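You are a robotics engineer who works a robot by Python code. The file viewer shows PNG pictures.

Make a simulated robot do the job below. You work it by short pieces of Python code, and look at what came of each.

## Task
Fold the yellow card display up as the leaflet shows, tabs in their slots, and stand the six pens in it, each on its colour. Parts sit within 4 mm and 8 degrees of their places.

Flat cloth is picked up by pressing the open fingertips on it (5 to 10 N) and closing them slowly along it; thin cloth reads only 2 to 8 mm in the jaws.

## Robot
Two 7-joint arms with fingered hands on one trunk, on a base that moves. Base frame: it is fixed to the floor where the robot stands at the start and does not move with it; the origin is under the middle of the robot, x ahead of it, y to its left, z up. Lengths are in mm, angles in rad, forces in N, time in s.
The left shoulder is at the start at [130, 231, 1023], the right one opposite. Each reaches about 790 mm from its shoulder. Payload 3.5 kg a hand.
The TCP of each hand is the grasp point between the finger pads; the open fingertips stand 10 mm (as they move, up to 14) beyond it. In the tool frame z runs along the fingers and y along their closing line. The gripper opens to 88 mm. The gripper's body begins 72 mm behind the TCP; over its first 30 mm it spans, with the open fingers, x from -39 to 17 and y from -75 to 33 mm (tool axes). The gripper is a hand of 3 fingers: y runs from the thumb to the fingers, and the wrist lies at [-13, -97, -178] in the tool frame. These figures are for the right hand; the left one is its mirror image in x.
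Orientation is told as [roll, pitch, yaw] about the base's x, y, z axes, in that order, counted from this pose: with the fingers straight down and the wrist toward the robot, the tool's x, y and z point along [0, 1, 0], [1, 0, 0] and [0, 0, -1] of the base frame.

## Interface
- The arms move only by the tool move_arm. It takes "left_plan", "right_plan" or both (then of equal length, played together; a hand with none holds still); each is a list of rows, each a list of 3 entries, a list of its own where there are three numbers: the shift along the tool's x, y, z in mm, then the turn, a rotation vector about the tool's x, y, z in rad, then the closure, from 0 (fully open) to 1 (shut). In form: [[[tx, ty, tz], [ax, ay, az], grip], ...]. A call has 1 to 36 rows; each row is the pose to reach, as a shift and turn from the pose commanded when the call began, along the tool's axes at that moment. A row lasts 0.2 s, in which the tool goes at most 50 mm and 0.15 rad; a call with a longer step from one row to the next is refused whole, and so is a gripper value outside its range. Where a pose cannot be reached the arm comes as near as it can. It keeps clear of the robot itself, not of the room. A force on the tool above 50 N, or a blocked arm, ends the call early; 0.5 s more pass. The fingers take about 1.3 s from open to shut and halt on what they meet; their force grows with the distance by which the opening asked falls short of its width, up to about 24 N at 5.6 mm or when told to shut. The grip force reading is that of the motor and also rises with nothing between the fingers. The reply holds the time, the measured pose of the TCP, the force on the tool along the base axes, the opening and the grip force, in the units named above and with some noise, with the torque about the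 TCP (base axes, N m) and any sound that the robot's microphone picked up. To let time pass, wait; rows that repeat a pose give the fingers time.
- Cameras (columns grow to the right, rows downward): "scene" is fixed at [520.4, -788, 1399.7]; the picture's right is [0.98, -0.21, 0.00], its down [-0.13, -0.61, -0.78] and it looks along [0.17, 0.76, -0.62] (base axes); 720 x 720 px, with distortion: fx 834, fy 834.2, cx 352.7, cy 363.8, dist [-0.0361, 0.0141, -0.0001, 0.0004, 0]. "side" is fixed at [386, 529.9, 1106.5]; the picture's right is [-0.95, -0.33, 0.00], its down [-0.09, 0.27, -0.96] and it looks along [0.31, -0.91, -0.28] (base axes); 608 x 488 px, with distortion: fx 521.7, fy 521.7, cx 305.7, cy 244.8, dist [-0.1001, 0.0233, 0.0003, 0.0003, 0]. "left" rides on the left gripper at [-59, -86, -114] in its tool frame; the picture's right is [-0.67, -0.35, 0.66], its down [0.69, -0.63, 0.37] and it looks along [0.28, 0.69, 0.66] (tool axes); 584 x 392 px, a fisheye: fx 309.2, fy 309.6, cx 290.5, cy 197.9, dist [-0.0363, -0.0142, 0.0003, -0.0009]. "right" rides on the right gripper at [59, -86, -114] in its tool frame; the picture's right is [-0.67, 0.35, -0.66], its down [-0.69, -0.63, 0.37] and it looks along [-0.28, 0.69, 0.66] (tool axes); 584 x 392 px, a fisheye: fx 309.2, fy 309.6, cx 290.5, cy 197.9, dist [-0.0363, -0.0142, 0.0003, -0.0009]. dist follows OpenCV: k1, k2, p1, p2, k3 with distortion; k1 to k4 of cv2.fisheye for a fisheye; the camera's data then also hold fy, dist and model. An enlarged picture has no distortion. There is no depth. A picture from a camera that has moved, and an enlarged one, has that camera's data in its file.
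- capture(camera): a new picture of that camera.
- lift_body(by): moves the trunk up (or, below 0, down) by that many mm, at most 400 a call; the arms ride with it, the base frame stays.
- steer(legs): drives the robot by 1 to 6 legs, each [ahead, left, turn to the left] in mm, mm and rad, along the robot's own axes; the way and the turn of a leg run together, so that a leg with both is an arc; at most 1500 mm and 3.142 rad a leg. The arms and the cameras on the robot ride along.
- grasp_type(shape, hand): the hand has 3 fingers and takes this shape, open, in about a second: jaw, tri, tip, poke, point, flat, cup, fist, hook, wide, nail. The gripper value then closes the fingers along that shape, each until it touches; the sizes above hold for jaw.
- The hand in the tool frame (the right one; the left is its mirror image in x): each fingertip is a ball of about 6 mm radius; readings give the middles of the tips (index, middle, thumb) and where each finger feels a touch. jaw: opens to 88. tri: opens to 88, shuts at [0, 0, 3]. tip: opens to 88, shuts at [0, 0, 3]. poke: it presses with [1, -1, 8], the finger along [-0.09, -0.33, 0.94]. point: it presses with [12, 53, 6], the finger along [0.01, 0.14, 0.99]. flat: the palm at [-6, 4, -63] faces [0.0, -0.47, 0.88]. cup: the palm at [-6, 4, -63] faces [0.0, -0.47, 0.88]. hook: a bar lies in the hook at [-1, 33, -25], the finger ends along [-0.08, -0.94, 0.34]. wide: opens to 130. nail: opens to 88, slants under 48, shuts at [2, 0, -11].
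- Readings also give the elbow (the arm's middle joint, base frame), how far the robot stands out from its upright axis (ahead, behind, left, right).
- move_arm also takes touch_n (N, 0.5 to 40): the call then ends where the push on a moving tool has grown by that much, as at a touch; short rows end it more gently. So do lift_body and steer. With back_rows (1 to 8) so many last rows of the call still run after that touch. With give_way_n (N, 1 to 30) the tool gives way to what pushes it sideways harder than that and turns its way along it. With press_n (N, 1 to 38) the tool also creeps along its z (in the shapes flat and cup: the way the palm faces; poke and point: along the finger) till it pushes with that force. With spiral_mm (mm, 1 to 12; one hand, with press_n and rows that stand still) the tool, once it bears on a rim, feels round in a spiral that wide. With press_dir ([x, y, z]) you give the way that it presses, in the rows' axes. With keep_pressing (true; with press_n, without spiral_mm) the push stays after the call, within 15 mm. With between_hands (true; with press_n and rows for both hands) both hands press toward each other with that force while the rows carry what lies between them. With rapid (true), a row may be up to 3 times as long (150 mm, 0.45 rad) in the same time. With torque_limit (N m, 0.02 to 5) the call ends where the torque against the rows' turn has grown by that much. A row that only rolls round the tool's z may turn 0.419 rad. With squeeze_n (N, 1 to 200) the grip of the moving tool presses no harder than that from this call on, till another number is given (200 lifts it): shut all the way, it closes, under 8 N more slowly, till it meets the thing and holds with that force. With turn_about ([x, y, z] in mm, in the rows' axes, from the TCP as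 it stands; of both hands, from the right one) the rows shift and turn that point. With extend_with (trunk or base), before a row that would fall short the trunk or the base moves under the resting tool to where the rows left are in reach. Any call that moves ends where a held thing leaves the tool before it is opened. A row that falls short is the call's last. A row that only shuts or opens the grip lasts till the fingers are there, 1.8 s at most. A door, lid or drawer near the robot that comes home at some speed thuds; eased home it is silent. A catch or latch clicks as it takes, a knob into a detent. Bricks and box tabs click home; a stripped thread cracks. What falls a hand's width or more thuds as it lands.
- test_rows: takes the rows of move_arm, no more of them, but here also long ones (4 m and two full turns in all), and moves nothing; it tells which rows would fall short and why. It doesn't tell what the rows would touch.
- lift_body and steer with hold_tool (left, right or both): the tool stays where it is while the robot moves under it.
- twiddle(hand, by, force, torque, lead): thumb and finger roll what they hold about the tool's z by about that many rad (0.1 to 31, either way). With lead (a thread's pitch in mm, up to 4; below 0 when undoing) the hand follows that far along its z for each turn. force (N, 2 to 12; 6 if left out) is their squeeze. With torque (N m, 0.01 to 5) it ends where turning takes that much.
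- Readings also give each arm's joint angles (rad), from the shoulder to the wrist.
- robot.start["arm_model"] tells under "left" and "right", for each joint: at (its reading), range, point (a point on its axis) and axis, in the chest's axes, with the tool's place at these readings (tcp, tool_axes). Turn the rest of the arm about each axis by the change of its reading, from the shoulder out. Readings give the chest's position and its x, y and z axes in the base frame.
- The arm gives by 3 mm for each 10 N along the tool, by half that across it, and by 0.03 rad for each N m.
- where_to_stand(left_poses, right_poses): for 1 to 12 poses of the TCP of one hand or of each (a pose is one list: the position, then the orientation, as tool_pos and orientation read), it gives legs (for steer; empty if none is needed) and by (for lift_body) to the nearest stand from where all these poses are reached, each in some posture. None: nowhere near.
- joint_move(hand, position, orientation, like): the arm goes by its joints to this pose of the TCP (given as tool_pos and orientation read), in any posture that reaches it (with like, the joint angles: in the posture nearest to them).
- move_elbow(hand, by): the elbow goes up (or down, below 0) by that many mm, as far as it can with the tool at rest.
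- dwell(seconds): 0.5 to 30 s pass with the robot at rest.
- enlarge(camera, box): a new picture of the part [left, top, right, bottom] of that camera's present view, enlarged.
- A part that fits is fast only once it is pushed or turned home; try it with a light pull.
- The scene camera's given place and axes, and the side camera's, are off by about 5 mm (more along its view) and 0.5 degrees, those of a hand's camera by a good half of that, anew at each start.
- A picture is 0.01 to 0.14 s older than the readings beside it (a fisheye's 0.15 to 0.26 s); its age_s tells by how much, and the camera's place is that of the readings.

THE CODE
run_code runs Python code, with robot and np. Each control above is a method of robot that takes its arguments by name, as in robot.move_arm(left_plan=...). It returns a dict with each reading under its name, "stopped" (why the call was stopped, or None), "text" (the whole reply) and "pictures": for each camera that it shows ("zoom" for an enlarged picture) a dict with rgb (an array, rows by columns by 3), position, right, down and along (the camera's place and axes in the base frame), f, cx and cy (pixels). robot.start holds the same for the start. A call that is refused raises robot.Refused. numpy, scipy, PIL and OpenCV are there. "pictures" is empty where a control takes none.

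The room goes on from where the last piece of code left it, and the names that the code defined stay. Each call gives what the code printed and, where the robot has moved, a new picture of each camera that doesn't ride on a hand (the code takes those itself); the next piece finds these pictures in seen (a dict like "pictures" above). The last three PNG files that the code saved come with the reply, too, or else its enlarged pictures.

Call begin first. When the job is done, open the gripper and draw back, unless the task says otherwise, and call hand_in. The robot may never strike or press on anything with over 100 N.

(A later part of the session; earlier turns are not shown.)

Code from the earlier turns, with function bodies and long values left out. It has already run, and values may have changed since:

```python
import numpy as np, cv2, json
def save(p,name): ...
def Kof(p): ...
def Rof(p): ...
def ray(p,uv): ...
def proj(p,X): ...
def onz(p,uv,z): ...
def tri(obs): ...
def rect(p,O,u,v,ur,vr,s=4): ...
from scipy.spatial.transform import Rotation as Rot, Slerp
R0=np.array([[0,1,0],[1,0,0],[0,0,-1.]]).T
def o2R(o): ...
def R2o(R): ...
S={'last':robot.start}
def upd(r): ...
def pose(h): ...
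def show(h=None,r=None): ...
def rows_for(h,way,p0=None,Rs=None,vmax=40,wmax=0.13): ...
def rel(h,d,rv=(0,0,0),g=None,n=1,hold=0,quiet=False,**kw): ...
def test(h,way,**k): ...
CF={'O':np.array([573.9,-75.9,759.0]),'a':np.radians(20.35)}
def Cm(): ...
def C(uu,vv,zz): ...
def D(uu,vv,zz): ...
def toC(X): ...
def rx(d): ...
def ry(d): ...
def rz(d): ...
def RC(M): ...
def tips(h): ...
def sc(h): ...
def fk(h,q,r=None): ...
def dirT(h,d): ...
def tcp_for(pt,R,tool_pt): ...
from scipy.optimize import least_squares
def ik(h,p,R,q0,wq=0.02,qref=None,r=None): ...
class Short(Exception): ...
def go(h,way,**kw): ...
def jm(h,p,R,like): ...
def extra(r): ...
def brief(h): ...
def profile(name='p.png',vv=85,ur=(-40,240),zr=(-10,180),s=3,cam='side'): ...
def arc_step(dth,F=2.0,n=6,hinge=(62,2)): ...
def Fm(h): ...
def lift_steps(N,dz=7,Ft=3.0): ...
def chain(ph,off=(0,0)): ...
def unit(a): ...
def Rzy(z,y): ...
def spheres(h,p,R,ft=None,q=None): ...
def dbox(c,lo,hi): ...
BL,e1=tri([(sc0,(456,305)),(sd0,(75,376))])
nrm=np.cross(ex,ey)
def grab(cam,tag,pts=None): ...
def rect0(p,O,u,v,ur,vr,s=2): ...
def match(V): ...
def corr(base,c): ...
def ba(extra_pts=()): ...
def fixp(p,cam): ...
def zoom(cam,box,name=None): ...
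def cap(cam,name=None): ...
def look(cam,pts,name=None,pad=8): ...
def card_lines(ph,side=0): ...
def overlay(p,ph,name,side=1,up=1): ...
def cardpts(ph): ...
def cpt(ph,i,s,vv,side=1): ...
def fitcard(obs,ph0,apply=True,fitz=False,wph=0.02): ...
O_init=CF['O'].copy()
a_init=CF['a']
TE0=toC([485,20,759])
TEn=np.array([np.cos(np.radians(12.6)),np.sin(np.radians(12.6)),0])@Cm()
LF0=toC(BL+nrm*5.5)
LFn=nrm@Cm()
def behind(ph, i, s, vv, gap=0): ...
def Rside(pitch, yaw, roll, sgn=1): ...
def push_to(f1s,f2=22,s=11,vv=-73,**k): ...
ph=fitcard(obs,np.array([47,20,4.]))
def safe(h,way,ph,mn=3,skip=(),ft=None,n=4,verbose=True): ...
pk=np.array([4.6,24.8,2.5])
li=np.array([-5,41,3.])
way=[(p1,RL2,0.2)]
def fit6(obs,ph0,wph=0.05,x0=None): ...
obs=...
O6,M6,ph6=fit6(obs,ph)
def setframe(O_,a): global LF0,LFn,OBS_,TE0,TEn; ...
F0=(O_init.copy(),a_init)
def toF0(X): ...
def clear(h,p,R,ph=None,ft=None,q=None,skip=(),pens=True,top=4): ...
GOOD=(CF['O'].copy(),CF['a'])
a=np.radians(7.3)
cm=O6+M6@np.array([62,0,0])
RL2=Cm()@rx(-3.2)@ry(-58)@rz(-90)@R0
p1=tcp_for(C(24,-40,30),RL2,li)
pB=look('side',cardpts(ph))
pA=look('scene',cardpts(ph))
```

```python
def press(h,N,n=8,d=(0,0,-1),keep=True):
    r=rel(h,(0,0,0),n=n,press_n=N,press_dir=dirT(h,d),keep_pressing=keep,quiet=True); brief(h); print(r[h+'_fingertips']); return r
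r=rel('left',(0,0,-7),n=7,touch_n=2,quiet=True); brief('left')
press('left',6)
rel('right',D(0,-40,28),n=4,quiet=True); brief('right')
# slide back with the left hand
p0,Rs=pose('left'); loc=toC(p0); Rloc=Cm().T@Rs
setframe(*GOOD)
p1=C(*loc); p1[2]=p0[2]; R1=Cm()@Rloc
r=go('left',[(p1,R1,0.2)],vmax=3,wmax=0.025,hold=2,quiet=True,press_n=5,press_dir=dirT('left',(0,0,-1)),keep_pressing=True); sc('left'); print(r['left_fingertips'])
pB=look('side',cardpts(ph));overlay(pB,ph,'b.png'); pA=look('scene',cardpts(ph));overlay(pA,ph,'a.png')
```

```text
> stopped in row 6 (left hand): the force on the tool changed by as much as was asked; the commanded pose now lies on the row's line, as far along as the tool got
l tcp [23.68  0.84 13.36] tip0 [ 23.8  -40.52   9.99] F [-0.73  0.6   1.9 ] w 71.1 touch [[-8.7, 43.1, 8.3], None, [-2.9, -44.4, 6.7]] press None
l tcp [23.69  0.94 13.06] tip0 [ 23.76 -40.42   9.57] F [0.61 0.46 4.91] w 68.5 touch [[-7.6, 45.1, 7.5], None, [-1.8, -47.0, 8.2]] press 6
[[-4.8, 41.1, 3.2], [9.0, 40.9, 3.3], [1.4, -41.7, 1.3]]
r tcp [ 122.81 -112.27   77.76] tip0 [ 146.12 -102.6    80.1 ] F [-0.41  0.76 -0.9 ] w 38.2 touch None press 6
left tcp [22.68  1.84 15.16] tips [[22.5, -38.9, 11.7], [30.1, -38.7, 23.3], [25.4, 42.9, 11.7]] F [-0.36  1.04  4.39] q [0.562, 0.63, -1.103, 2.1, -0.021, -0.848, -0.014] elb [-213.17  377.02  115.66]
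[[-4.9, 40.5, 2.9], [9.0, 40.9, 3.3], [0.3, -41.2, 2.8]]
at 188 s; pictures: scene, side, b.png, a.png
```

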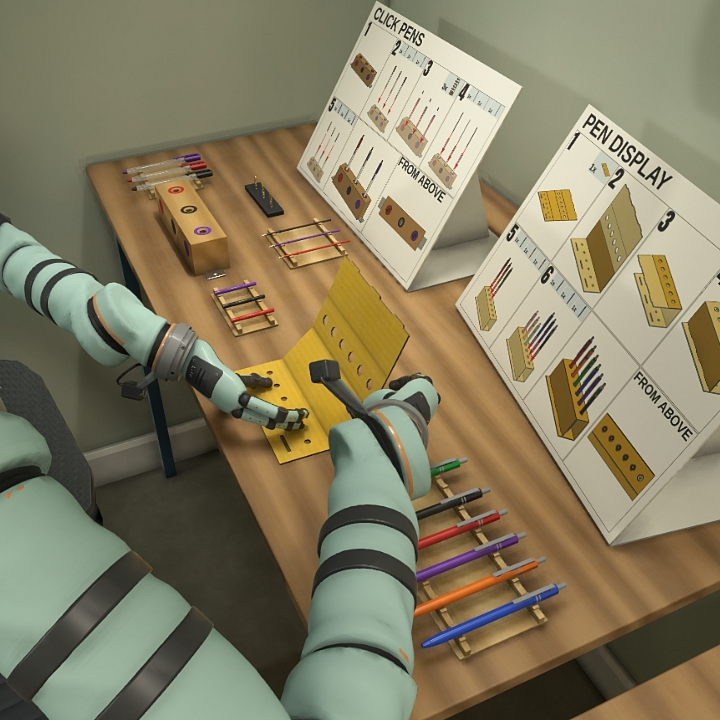

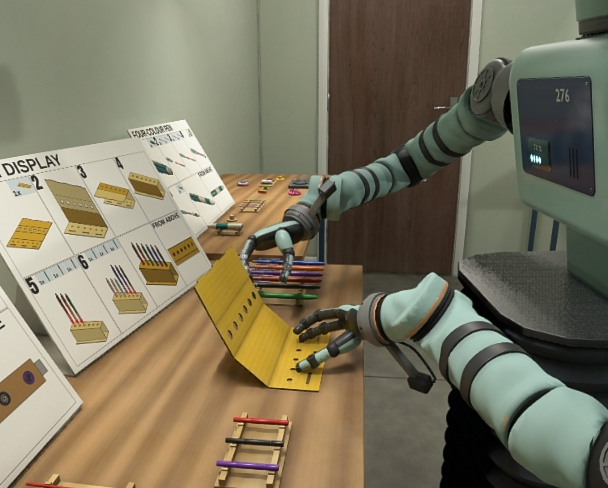

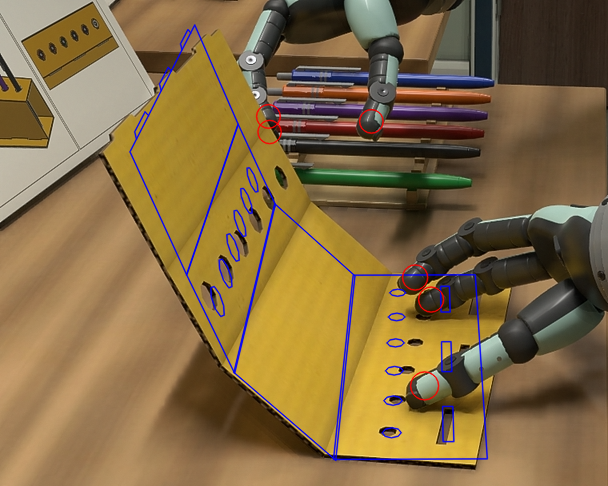

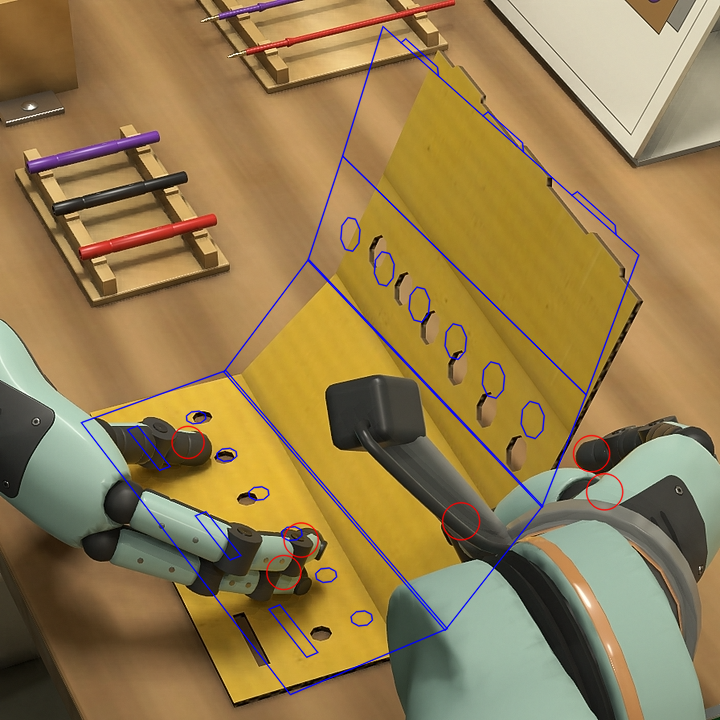

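```python
obs=[(pA,(0,0,-85),(233,702)),(pA,(3,54.5,-85),(638,300)),(pA,(0,39,-65),(321,633)),(pA,(0,39,65),(203,417)),(pA,(2,23,65),(379,249)),(pA,(2,23,-65),(517,454)),(pA,(3,54.5,85),(437,52)),
(pB,(0,0,85),(476,465)),(pB,(0,39,65),(387,432)),(pB,(3,54.5,85),(102,151)),(pB,(2,23,65),(208,296)),(pB,(2,23,-65),(281,177))]
ph=fitcard(obs,np.array([45,21,2.])); setframe(CF['O'],CF['a'])
press('left',12); sc('left'); print(S['last']['left_wrist_torque'])
for f1 in [100,110,120,125]: print(f1,clear('left',*pose('left'),(f1,21,2),q=S['last']['left_joint angles'],skip=('indextip','thumbtip'),top=6))
```

```text
shift [-6.61  5.12 -0.01] yaw 10.9 ph [41.54 21.7   1.45] res [0.46 0.11 0.34 0.75 0.99 0.22 1.29 0.71 0.5  0.22 0.26 0.54]
l tcp [28.55 -0.72 13.37] tip0 [ 35.8  -41.69  10.16] F [-0.56  0.34 10.62] w 70.1 touch [[-6.1, 44.8, 8.2], None, [-1.9, -46.1, 7.4]] press 12
[[-4.0, 41.3, 4.4], [9.0, 40.9, 3.3], [1.0, -41.4, 2.1]]
left tcp [28.55 -0.72 13.37] tips [[35.8, -41.7, 10.2], [41.4, -39.8, 21.8], [25.3, 40.5, 10.7]] F [-0.56  0.34 10.62] q [0.559, 0.627, -1.103, 2.091, -0.033, -0.834, -0.014] elb [-256.4   336.56  112.87]
[0.01, -0.08, -0.07]
100 [('indextip/table', 4.0), ('thumbtip/table', 4.0), ('index/p0', 7.0), ('thumb/p0', 9.0), ('middletip/p1', 9.0), ('index/table', 9.0)]
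110 [('indextip/table', 4.0), ('thumbtip/table', 4.0), ('middletip/p1', 5.0), ('index/p0', 7.0), ('thumb/p0', 9.0), ('index/table', 9.0)]
120 [('middletip/p1', 0.0), ('flange/p3', 2.0), ('indextip/table', 4.0), ('thumbtip/table', 4.0), ('middle/p1', 6.0), ('index/p0', 7.0)]
125 [('flange/p3', -10.0), ('middletip/p1', -2.0), ('palm/p3', -2.0), ('middle/p1', 2.0), ('indextip/table', 4.0), ('thumbtip/table', 4.0)]
at 190 s; pictures: scene, side
```

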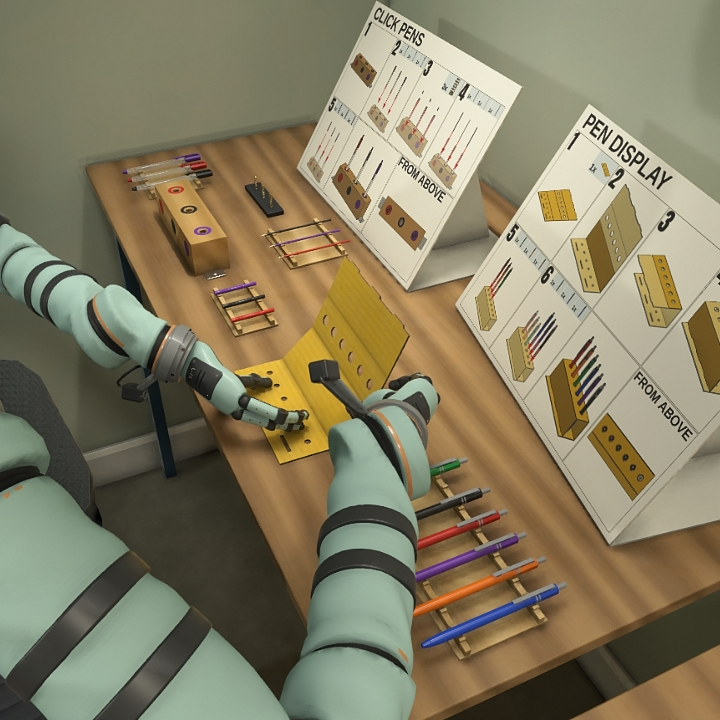

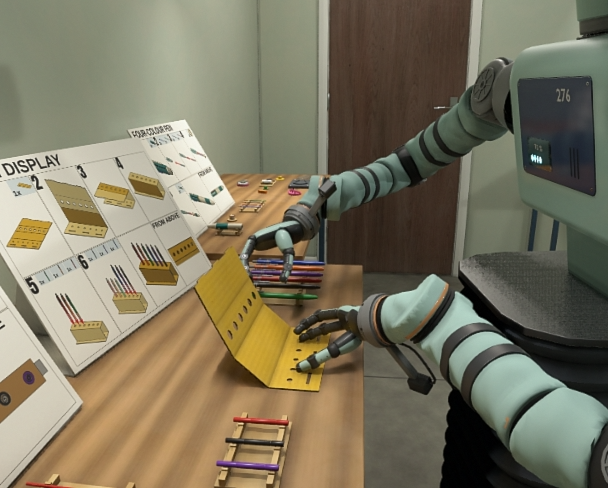

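```python
RJ=Rside(35,0,90); RP=RJ
pin=tcp_for(C(*behind(ph,2,12,-68,gap=10)),RJ,pk); way=[(pin+D(0,-45,30),RJ,0.55),(pin,RJ,0.55)]
def push_to(f1s,f2=23,s=11,vv=-68,g=0.55,**k):
    way=[(tcp_for(C(*behind((f,f2,3),2,s,vv)),RP,pk),RP,g) for f in f1s]
    go('right',way,vmax=6,hold=3,quiet=True,**k); brief('right')
if safe('right',way,ph,mn=2):
    go('right',way,vmax=10,hold=1,quiet=True); brief('right')
    push_to([42,48,54,60]); push_to([66,72,78,84]); push_to([90,96]); brief('left')
profile('p.png'); pC=look('right',cardpts((96,23,2))); overlay(pC,(96,23,2),'c.png',side=-1)
```

```text
worst ('index/p2', 2.0) q [ 0.38  0.74 -0.61  2.    0.6  -0.7   1.68]
r tcp [100.15 -74.19  39.07] tip0 [124.94 -69.39  41.3 ] F [ 0.12  0.08 -1.  ] w 38.2 touch None press 12
r tcp [ 75.25 -72.86  57.87] tip0 [101.47 -66.45  59.36] F [ 0.61 -0.07 -0.24] w 39.0 touch [[6.0, 21.5, 3.2], None, None] press 12
r tcp [ 45.98 -71.5   66.57] tip0 [ 70.49 -66.14  67.99] F [ 0.95 -0.02 -0.59] w 39.8 touch [None, [-9.7, 22.0, 2.7], None] press 12
r tcp [ 31.6  -73.72  67.17] tip0 [ 56.09 -68.24  68.44] F [ 1.37  0.61 -0.35] w 39.6 touch [None, [-9.9, 20.6, 2.8], None] press 12
l tcp [29.39 -0.07 13.57] tip0 [ 35.07 -41.31  10.94] F [-0.64 -0.76 11.7 ] w 70.0 touch [[-7.8, 45.0, 7.9], None, [-1.7, -45.6, 7.4]] press 12
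at 200 s; pictures: scene, side, p.png, c.png
```

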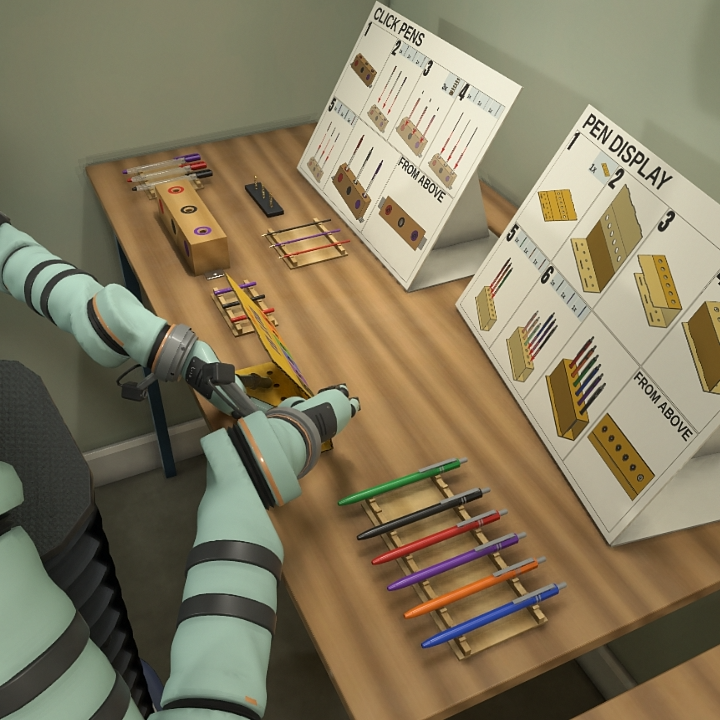

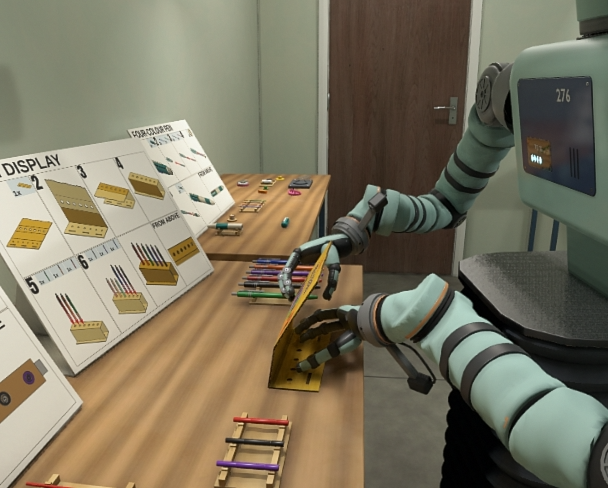

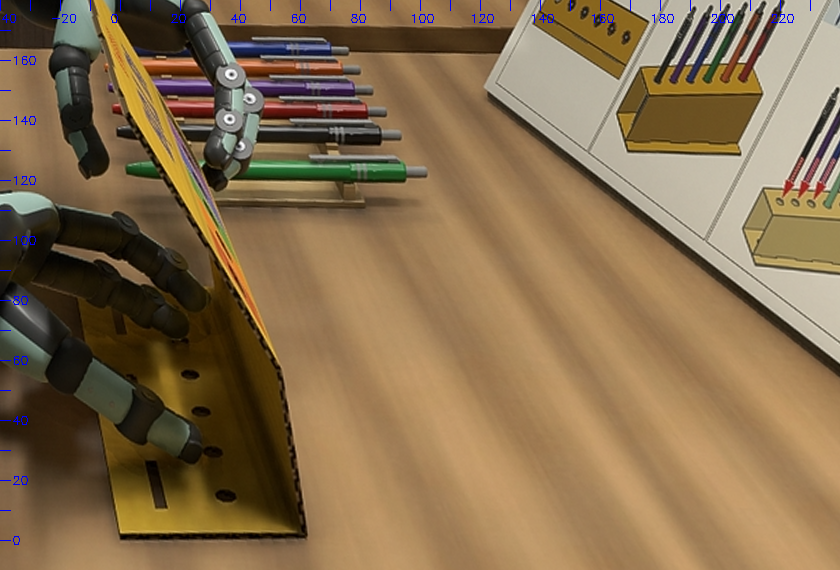

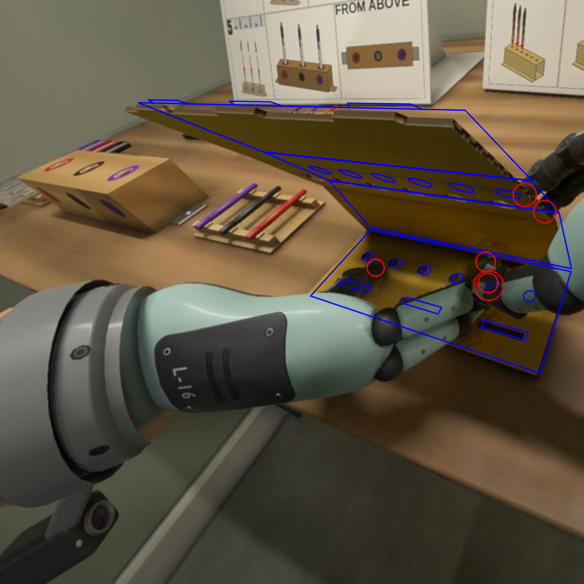

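```python
push_to([101,106,111]); sc('right'); brief('left')
profile('p.png',ur=(-80,140),zr=(-10,170),s=4); pA=look('scene',cardpts((115,23,2))); overlay(pA,(115,23,2),'a.png',side=-1)
```

```text
r tcp [ 13.79 -73.14  64.57] tip0 [ 38.28 -67.66  65.87] F [ 2.34 -0.17 -0.04] w 39.6 touch [None, [-10.3, 21.8, 4.2], None] press 12
right tcp [ 13.79 -73.14  64.57] tips [[38.3, -67.7, 65.9], [39.3, -76.0, 55.0], [-13.5, -71.1, 63.1]] F [ 2.34 -0.17 -0.04] q [0.169, 0.719, -0.578, 2.327, 0.471, -0.899, 1.798] elb [-222.8  -466.59  109.67]
l tcp [29.25 -0.25 13.57] tip0 [ 35.78 -41.32  10.14] F [-0.86 -0.67 12.05] w 70.5 touch [[-8.0, 44.6, 8.7], [11.9, 42.6, 10.8], [-2.0, -47.7, 8.1]] press 12
at 201 s; pictures: scene, side, p.png, a.png
```

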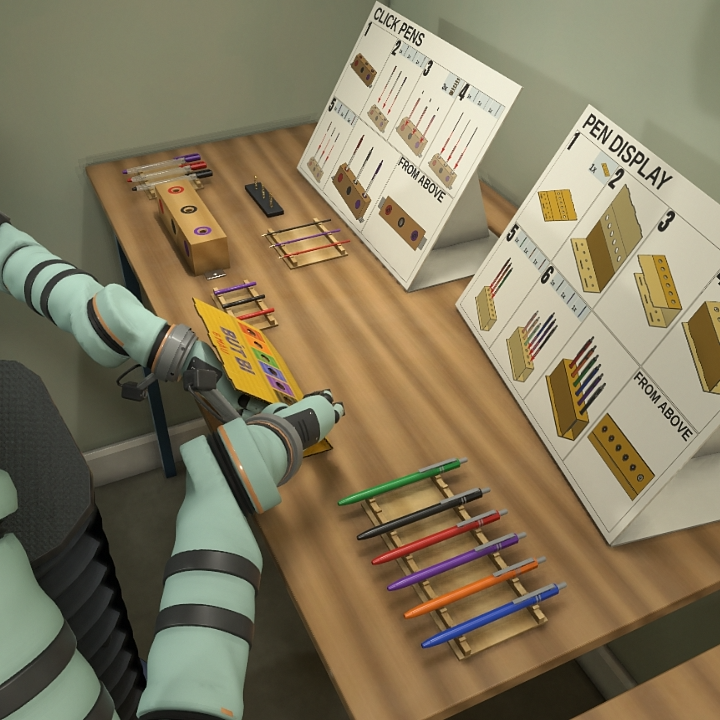

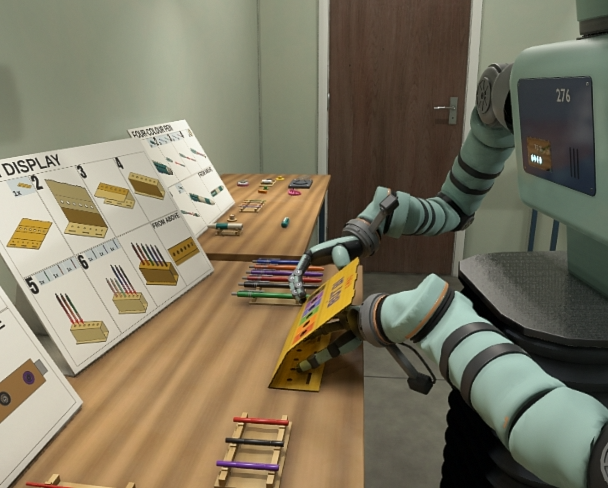

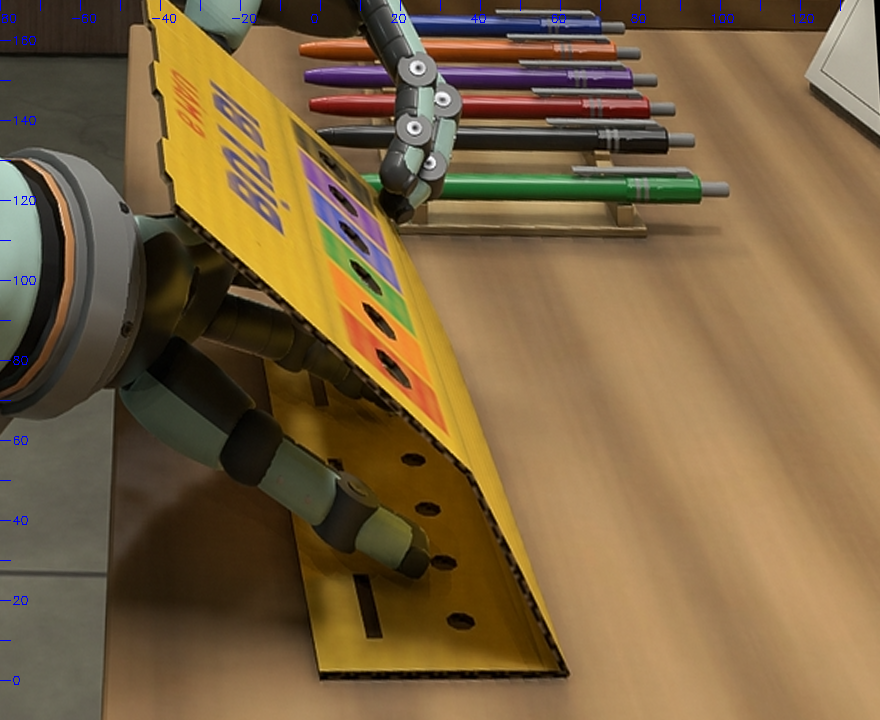

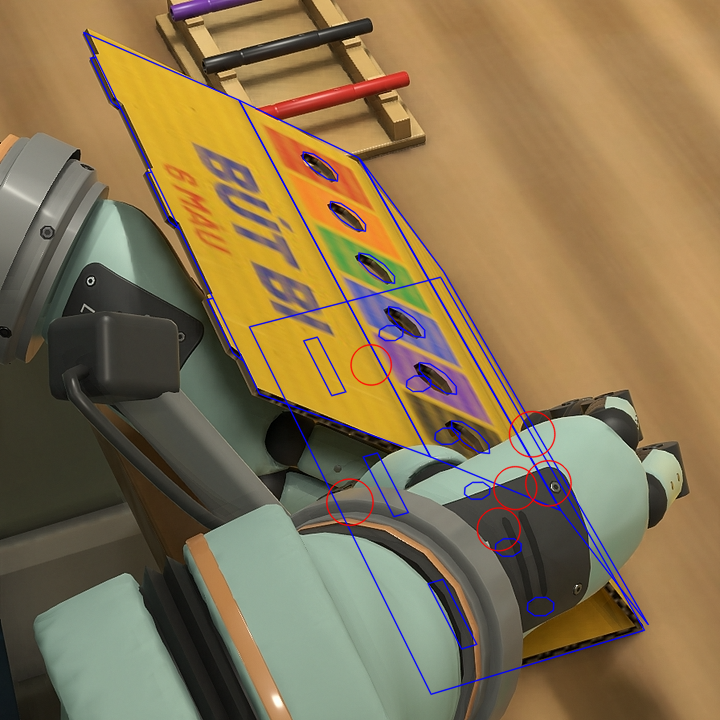

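```python
push_to([105,99,93]); push_to([87,81]); push_to([75,69]); push_to([63,57])
profile('p.png',ur=(-40,180),zr=(-10,170),s=4)
```

```text
r tcp [ 37.35 -71.87  66.77] tip0 [ 61.85 -66.39  68.04] F [ 0.61  0.08 -0.24] w 39.6 touch [None, [-8.2, 19.9, 2.5], None] press 12
r tcp [ 48.82 -74.18  68.07] tip0 [ 73.32 -68.7   69.34] F [ 0.27  0.16 -0.08] w 39.6 touch None press 12
r tcp [ 65.71 -71.63  62.47] tip0 [ 90.24 -66.34  63.94] F [-0.04 -0.2  -0.1 ] w 39.6 touch None press 12
r tcp [ 76.4  -71.65  54.87] tip0 [100.9  -66.17  56.1 ] F [-0.02 -0.11 -0.18] w 39.6 touch None press 12
at 207 s; pictures: scene, side, p.png
```

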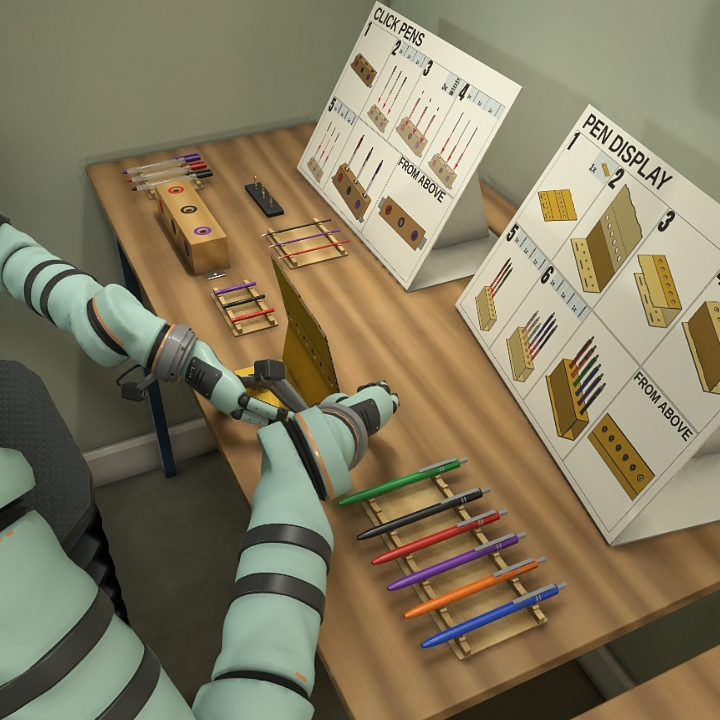

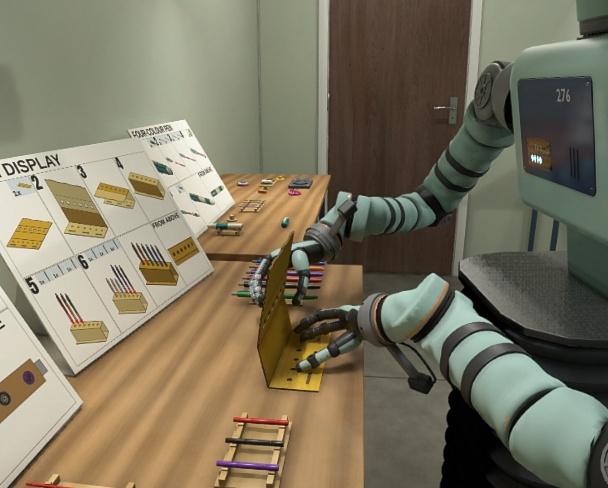

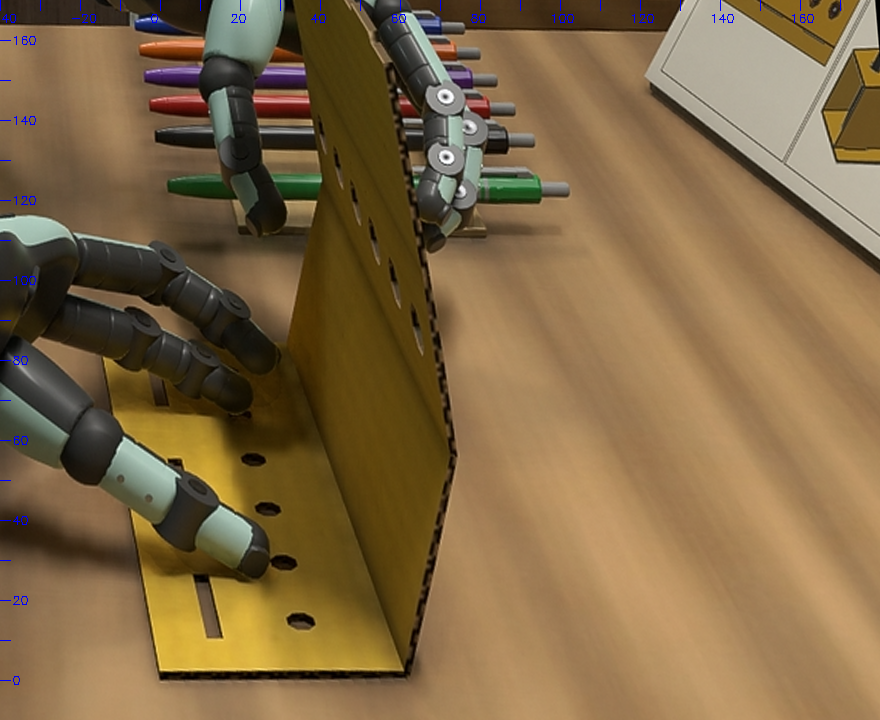

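```python
ph=np.array([78,21,1.])
push_to([64,70,74]); 
RL3=Cm()@rx(-3.4)@ry(-60)@rz(-90)@R0
rel('left',(0,0,7),n=3,quiet=True); brief('left')
p1=tcp_for(C(12,-40,18),RL3,li); way=[(p1,RL3,0.2)]
if safe('left',way,ph):
    go('left',way,vmax=6,wmax=0.05,hold=2,quiet=True); sc('left')
    r=rel('left',(0,0,-11),n=11,touch_n=2,quiet=True); press('left',12); sc('left')
pB=look('side',cardpts(ph));overlay(pB,ph,'b.png'); pA=look('scene',cardpts(ph));overlay(pA,ph,'a.png')
```

```text
r tcp [ 58.7  -75.27  65.27] tip0 [ 83.19 -69.79  66.5 ] F [-0.23 -0.01 -0.25] w 39.6 touch None press 12
l tcp [31.67  1.73 17.57] tip0 [ 36.33 -36.    12.5 ] F [0.64 0.69 2.8 ] w 69.2 touch [None, None, [-7.5, -42.7, 9.2]] press None
worst ('thumbtip/p0', 4.0) q [ 0.6   0.73 -1.15  2.14 -0.02 -0.7  -0.07]
left tcp [10.55 -1.13 20.27] tips [[11.3, -42.3, 17.7], [18.3, -43.0, 29.5], [11.9, 40.4, 15.8]] F [-0.2   0.26  0.3 ] q [0.586, 0.73, -1.147, 2.154, -0.024, -0.702, -0.07] elb [-257.09  358.89  130.87]
  > stopped in row 9 (left hand): the force on the tool changed by as much as was asked; the commanded pose now lies on the row's line, as far along as the tool got
l tcp [10.4   0.23 13.97] tip0 [ 12.   -41.65  11.09] F [-0.64  0.23 10.25] w 69.5 touch [[-6.9, 45.2, 9.2], None, [-1.1, -46.6, 8.4]] press 12
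[[-4.0, 41.6, 4.2], [9.4, 42.4, 3.4], [1.7, -41.9, 1.5]]
left tcp [10.4   0.23 13.97] tips [[12.0, -41.6, 11.1], [18.0, -41.7, 23.1], [12.6, 42.1, 12.0]] F [-0.64  0.23 10.25] q [0.569, 0.721, -1.147, 2.124, -0.063, -0.667, -0.077] elb [-258.76  362.37  130.37]
at 216 s; pictures: scene, side, b.png, a.png
```

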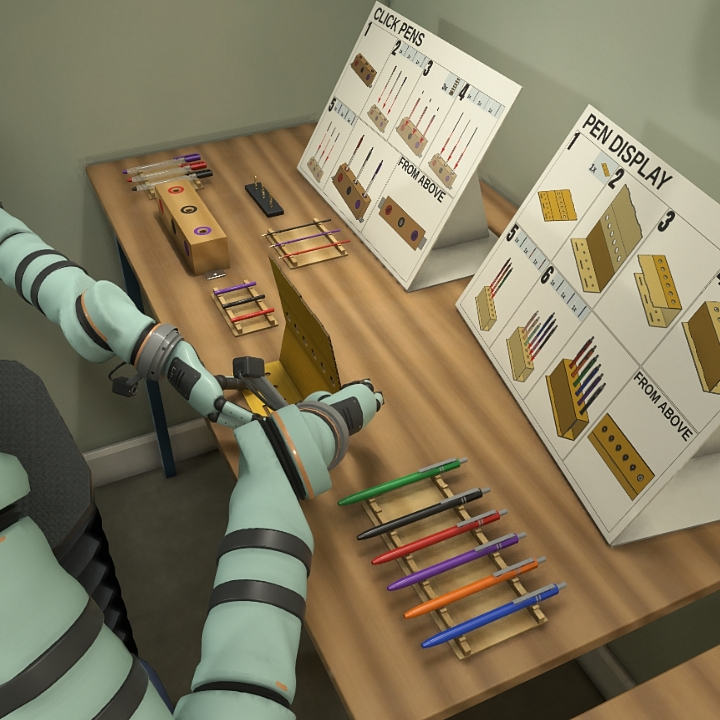

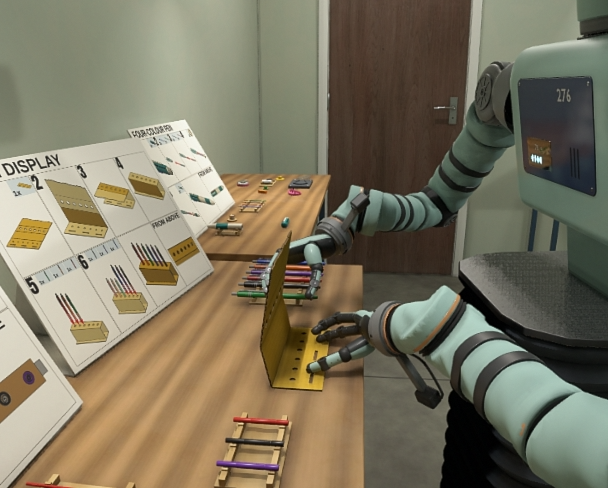

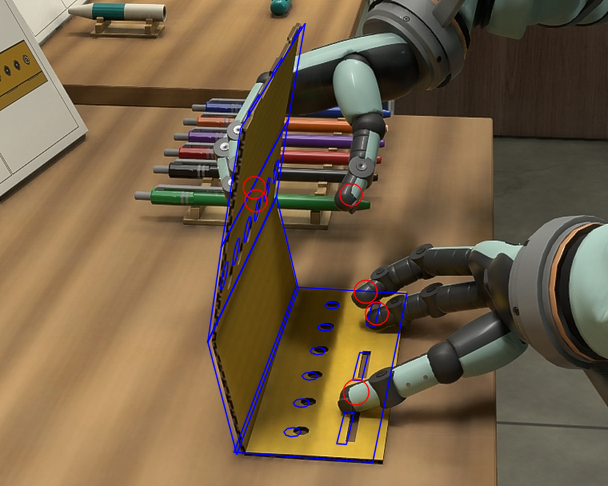

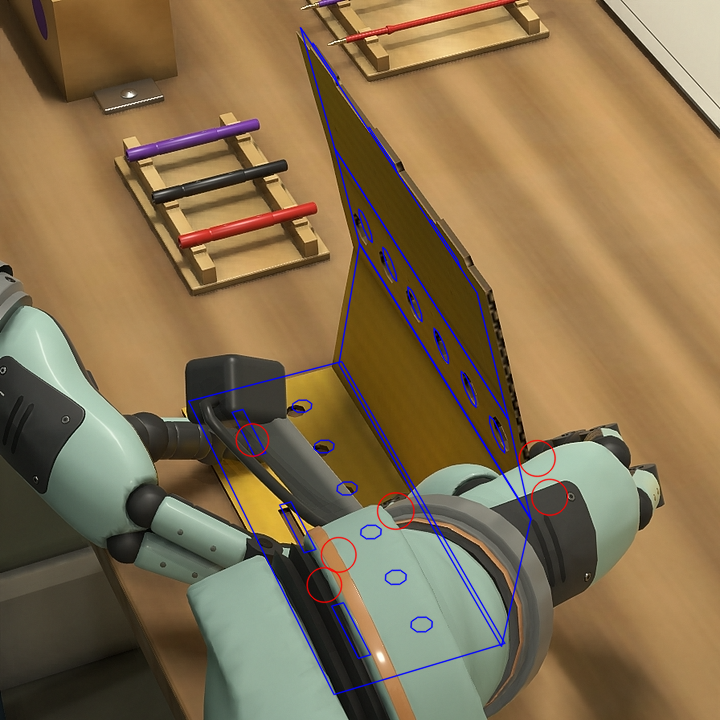

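```python
obs=[(pB,(0,0,85),(383,460)),(pB,(0,39,65),(299,430)),(pB,(0,39,39),(307,401)),(pA,(0,39,65),(297,409)),(pA,(0,39,39),(321,448)),(pA,(2,23,65),(361,226)),(pA,(2,23,-65),(501,432)),(pA,(3,54.5,-85),(487,292)),(pA,(3,54.5,85),(299,32))]
ph=fitcard(obs,np.array([78,21,1.])); setframe(CF['O'],CF['a'])
rel('right',D(0,-42,30),n=4,quiet=True)
rel('right',D(20,-10,10),g=0.97,n=2,hold=3,quiet=True); brief('right'); ftc=np.array(S['last']['right_fingertips']); print(ftc)
def push_pose(R,ph_,i,s,vv,ft,gap=0):
    ch=chain(ph_); d=unit(ch[i+1]-ch[i]); n=D(d[1],0,-d[0]); k=np.argmin((ft@R.T)@n)
    return tcp_for(C(*behind(ph_,i,s,vv,gap)),R,ft[k]),k
RQ=Rside(48,35,25); q=np.array(S['last']['right_joint angles'])
for f1 in [78,90,105,120,133]:
    ph_=(f1,22,2); p_,k=push_pose(RQ,ph_,2,9,-55,ftc); q,e,ea,pts=ik('right',p_,RQ,q)
    print(f1,k,toC(p_),q,round(e,1),clear('right',p_,RQ,ph_,q=q,skip=('indextip','middletip','thumbtip')))
```

```text
shift [-1.19 -2.46  0.  ] yaw 12.33 ph [77.55 19.14  3.38] res [1.13 0.07 0.31 0.62 0.92 0.38 0.59 0.26 1.24]
r tcp [  78.64 -126.68  105.57] tip0 [  89.08 -121.14  107.71] F [-0.07 -0.16 -0.34] w 10.3 touch None press 12
[[  5.1  10.3   3.5]
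 [ -8.6   8.2   2.4]
 [ -0.2 -12.4   2.2]]
78 2 [ 89.26 -59.89  60.32] [ 1.03  0.8  -0.91  1.85  1.6  -1.67  2.39] 0.0 [('thumb/p2', 4.0), ('thumb/p3', 12.0), ('middle/p1', 15.0), ('middle/p2', 15.0)]
90 2 [ 75.39 -59.89  62.48] [ 1.02  0.81 -0.92  1.91  1.6  -1.68  2.44] 0.0 [('thumb/p2', 7.0), ('middle/p1', 13.0), ('middle/p2', 13.0), ('thumb/p3', 18.0)]
105 1 [ 47.63 -47.1   76.08] [ 1.05  0.81 -0.95  2.01  1.61 -1.73  2.58] 0.0 [('middle/p2', 10.0), ('thumb/p2', 11.0), ('middle/p1', 13.0), ('thumb/p3', 13.0)]
120 1 [ 31.12 -47.1   70.19] [ 1.03  0.81 -0.97  2.06  1.58 -1.73  2.62] 0.0 [('middle/p2', 10.0), ('middle/p1', 12.0), ('index/p2', 18.0), ('index/p1', 18.0)]
133 1 [ 18.47 -47.1   61.77] [ 1.    0.81 -0.99  2.1   1.55 -1.73  2.65] 0.0 [('middle/p2', 10.0), ('middle/p1', 10.0), ('index/p1', 16.0), ('index/p2', 16.0)]
at 220 s; pictures: scene, side
```

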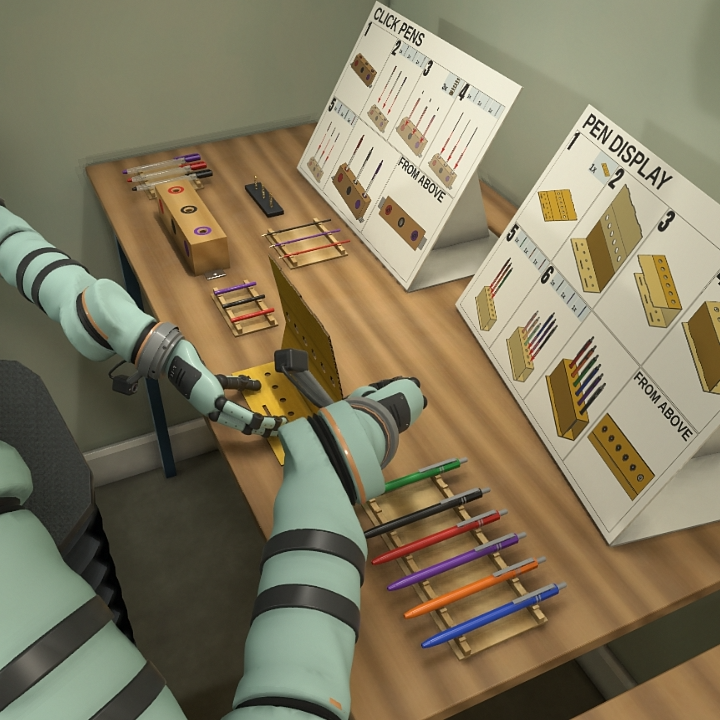

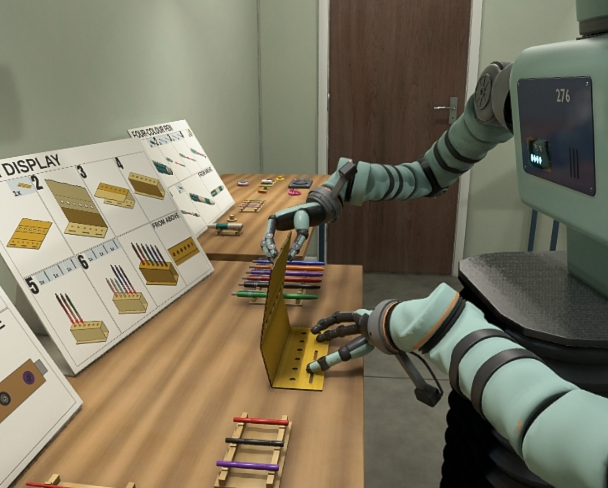

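```python
def push_pose(R,ph_,i,s,vv,ft,gap=0):
    ch=chain(ph_); d=unit(ch[i+1]-ch[i]); n=D(d[1],0,-d[0])
    return C(*behind(ph_,i,s,vv,gap))-n*((ft@R.T)@n).min()
RQ=Rside(48,38,30)
rel('right',(0,0,0),g=0.97,n=1,hold=3,quiet=True); ftc=np.array(S['last']['right_fingertips']); print(ftc)
pin=push_pose(RQ,ph,2,13,-52,ftc,gap=10); way=[(pin+D(15,-70,40),RQ,0.97),(pin+D(10,0,5),RQ,0.97),(pin,RQ,0.97)]
def push2(f1s,f2=22,s=13,vv=-52):
    way=[(push_pose(RQ,(f,f2,2),2,s,vv,ftc),RQ,0.97) for f in f1s]
    go('right',way,vmax=6,hold=3,quiet=True); brief('right')
if safe('right',way,ph,mn=4):
    go('right',way,vmax=14,wmax=0.1,hold=1,quiet=True); sc('right')
    push2([78,85,92,99]); push2([105,111,117]); brief('left')
profile('p.png',ur=(-80,140),zr=(-10,170),s=4)
```

```text
[[ 4.6  6.7  2.9]
 [-8.9  6.7  3. ]
 [ 0.2 -8.3  2.4]]
worst ('thumbtip/p2', 10.0) q [ 1.05  0.8  -0.91  1.83  1.6  -1.61  2.23]
right tcp [ 96.19 -50.58  72.07] tips [[102.4, -46.6, 67.6], [96.2, -57.7, 63.0], [88.7, -47.5, 75.2]] F [-0.31  0.48  0.1 ] q [1.063, 0.81, -0.925, 1.85, 1.599, -1.599, 2.253] elb [ -23.55 -401.3   237.77]
r tcp [ 57.4  -53.87  73.77] tip0 [ 63.58 -49.88  69.27] F [ 0.63 -0.07 -0.01] w 2.5 touch [None, None, [-3.9, -9.5, 9.2]] press 12
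r tcp [ 35.02 -51.33  69.37] tip0 [ 41.21 -47.34  64.87] F [1.11 0.41 0.21] w 4.9 touch [None, [-13.7, 4.5, 10.0], None] press 12
l tcp [11.45  2.85 13.67] tip0 [ 10.54 -37.83   9.76] F [-0.37  1.05 10.52] w 69.9 touch [[-8.0, 44.5, 7.9], None, [-2.3, -46.3, 7.3]] press 12
at 229 s; pictures: scene, side, p.png
```

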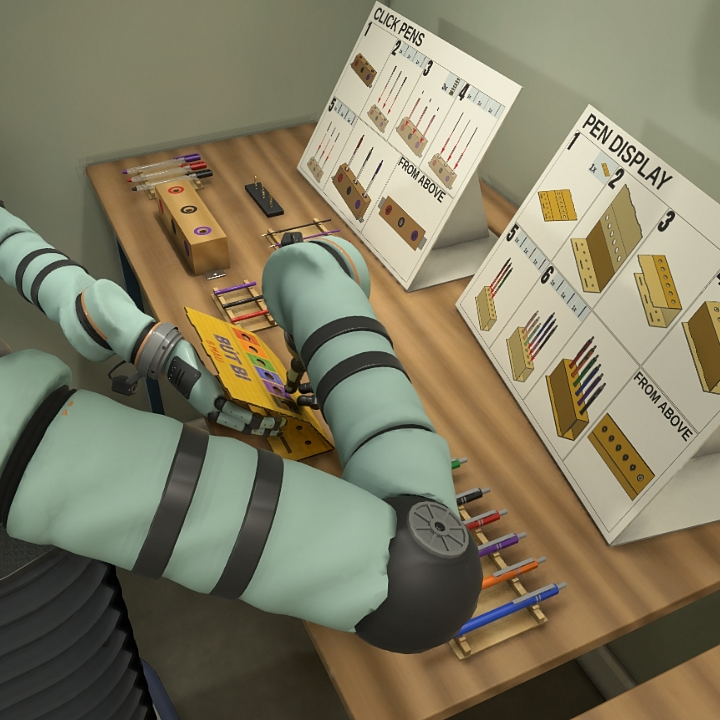

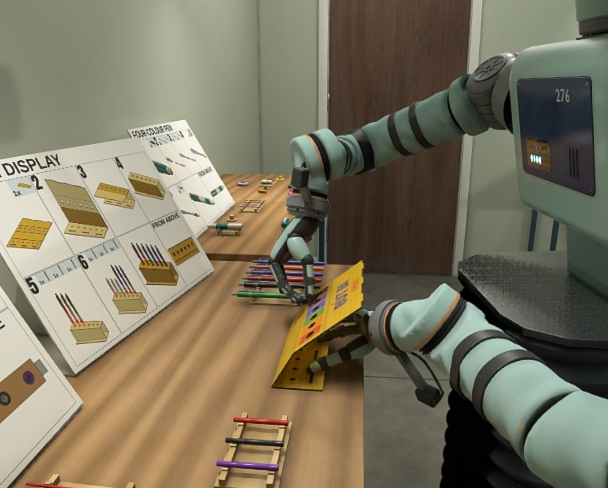

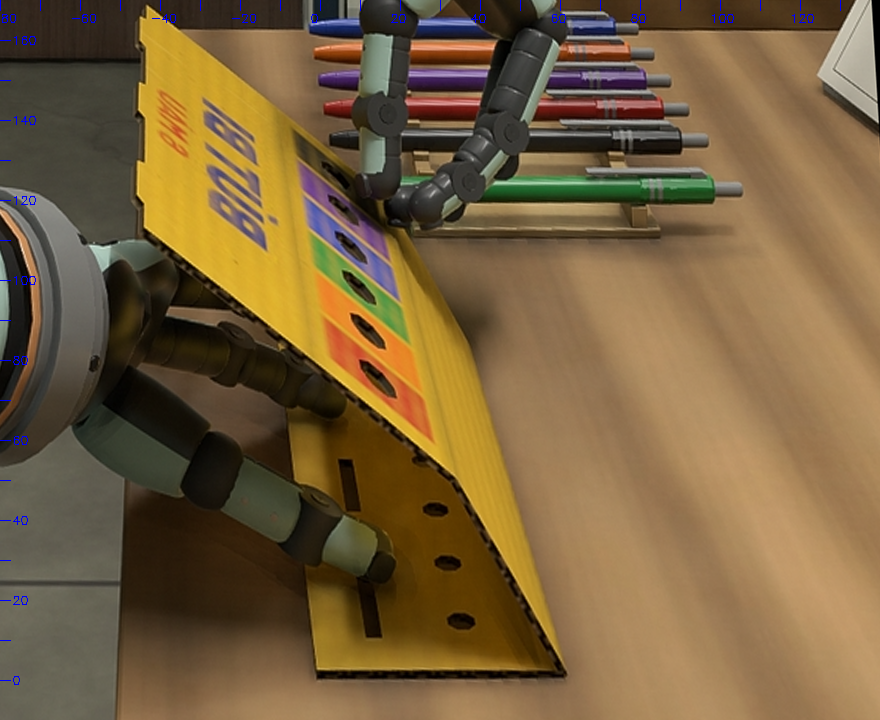

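```python
push2([121,125]); push2([128,131]); brief('left')
profile('p.png',ur=(-80,140),zr=(-10,170),s=4)
push2([125,119,113,107]); push2([100,93,86,79,73])
profile('q.png',ur=(-80,140),zr=(-10,170),s=4)
```

```text
r tcp [ 27.94 -52.35  68.37] tip0 [ 34.13 -48.35  63.88] F [1.16 0.41 1.05] w 1.2 touch [None, [-14.2, 3.2, 8.6], None] press 12
r tcp [ 20.73 -52.1   62.77] tip0 [ 26.92 -48.1   58.28] F [ 2.02 -0.06  2.63] w 1.2 touch [None, [-12.7, 4.6, 9.9], None] press 12
l tcp [12.04  3.23 12.97] tip0 [ 11.15 -37.47   9.26] F [-0.86  1.43 11.59] w 70.8 touch [[-9.2, 45.2, 9.1], None, [-1.1, -46.3, 7.9]] press 12
r tcp [ 45.77 -51.33  73.07] tip0 [ 51.96 -47.33  68.58] F [ 0.7  -0.49 -0.08] w 1.2 touch [None, [-13.2, 6.1, 9.7], None] press 12
r tcp [ 92.03 -49.97  68.17] tip0 [ 98.21 -45.97  63.67] F [ 0.15  0.22 -0.02] w 1.4 touch None press 12
at 237 s; pictures: scene, side, p.png, q.png
```

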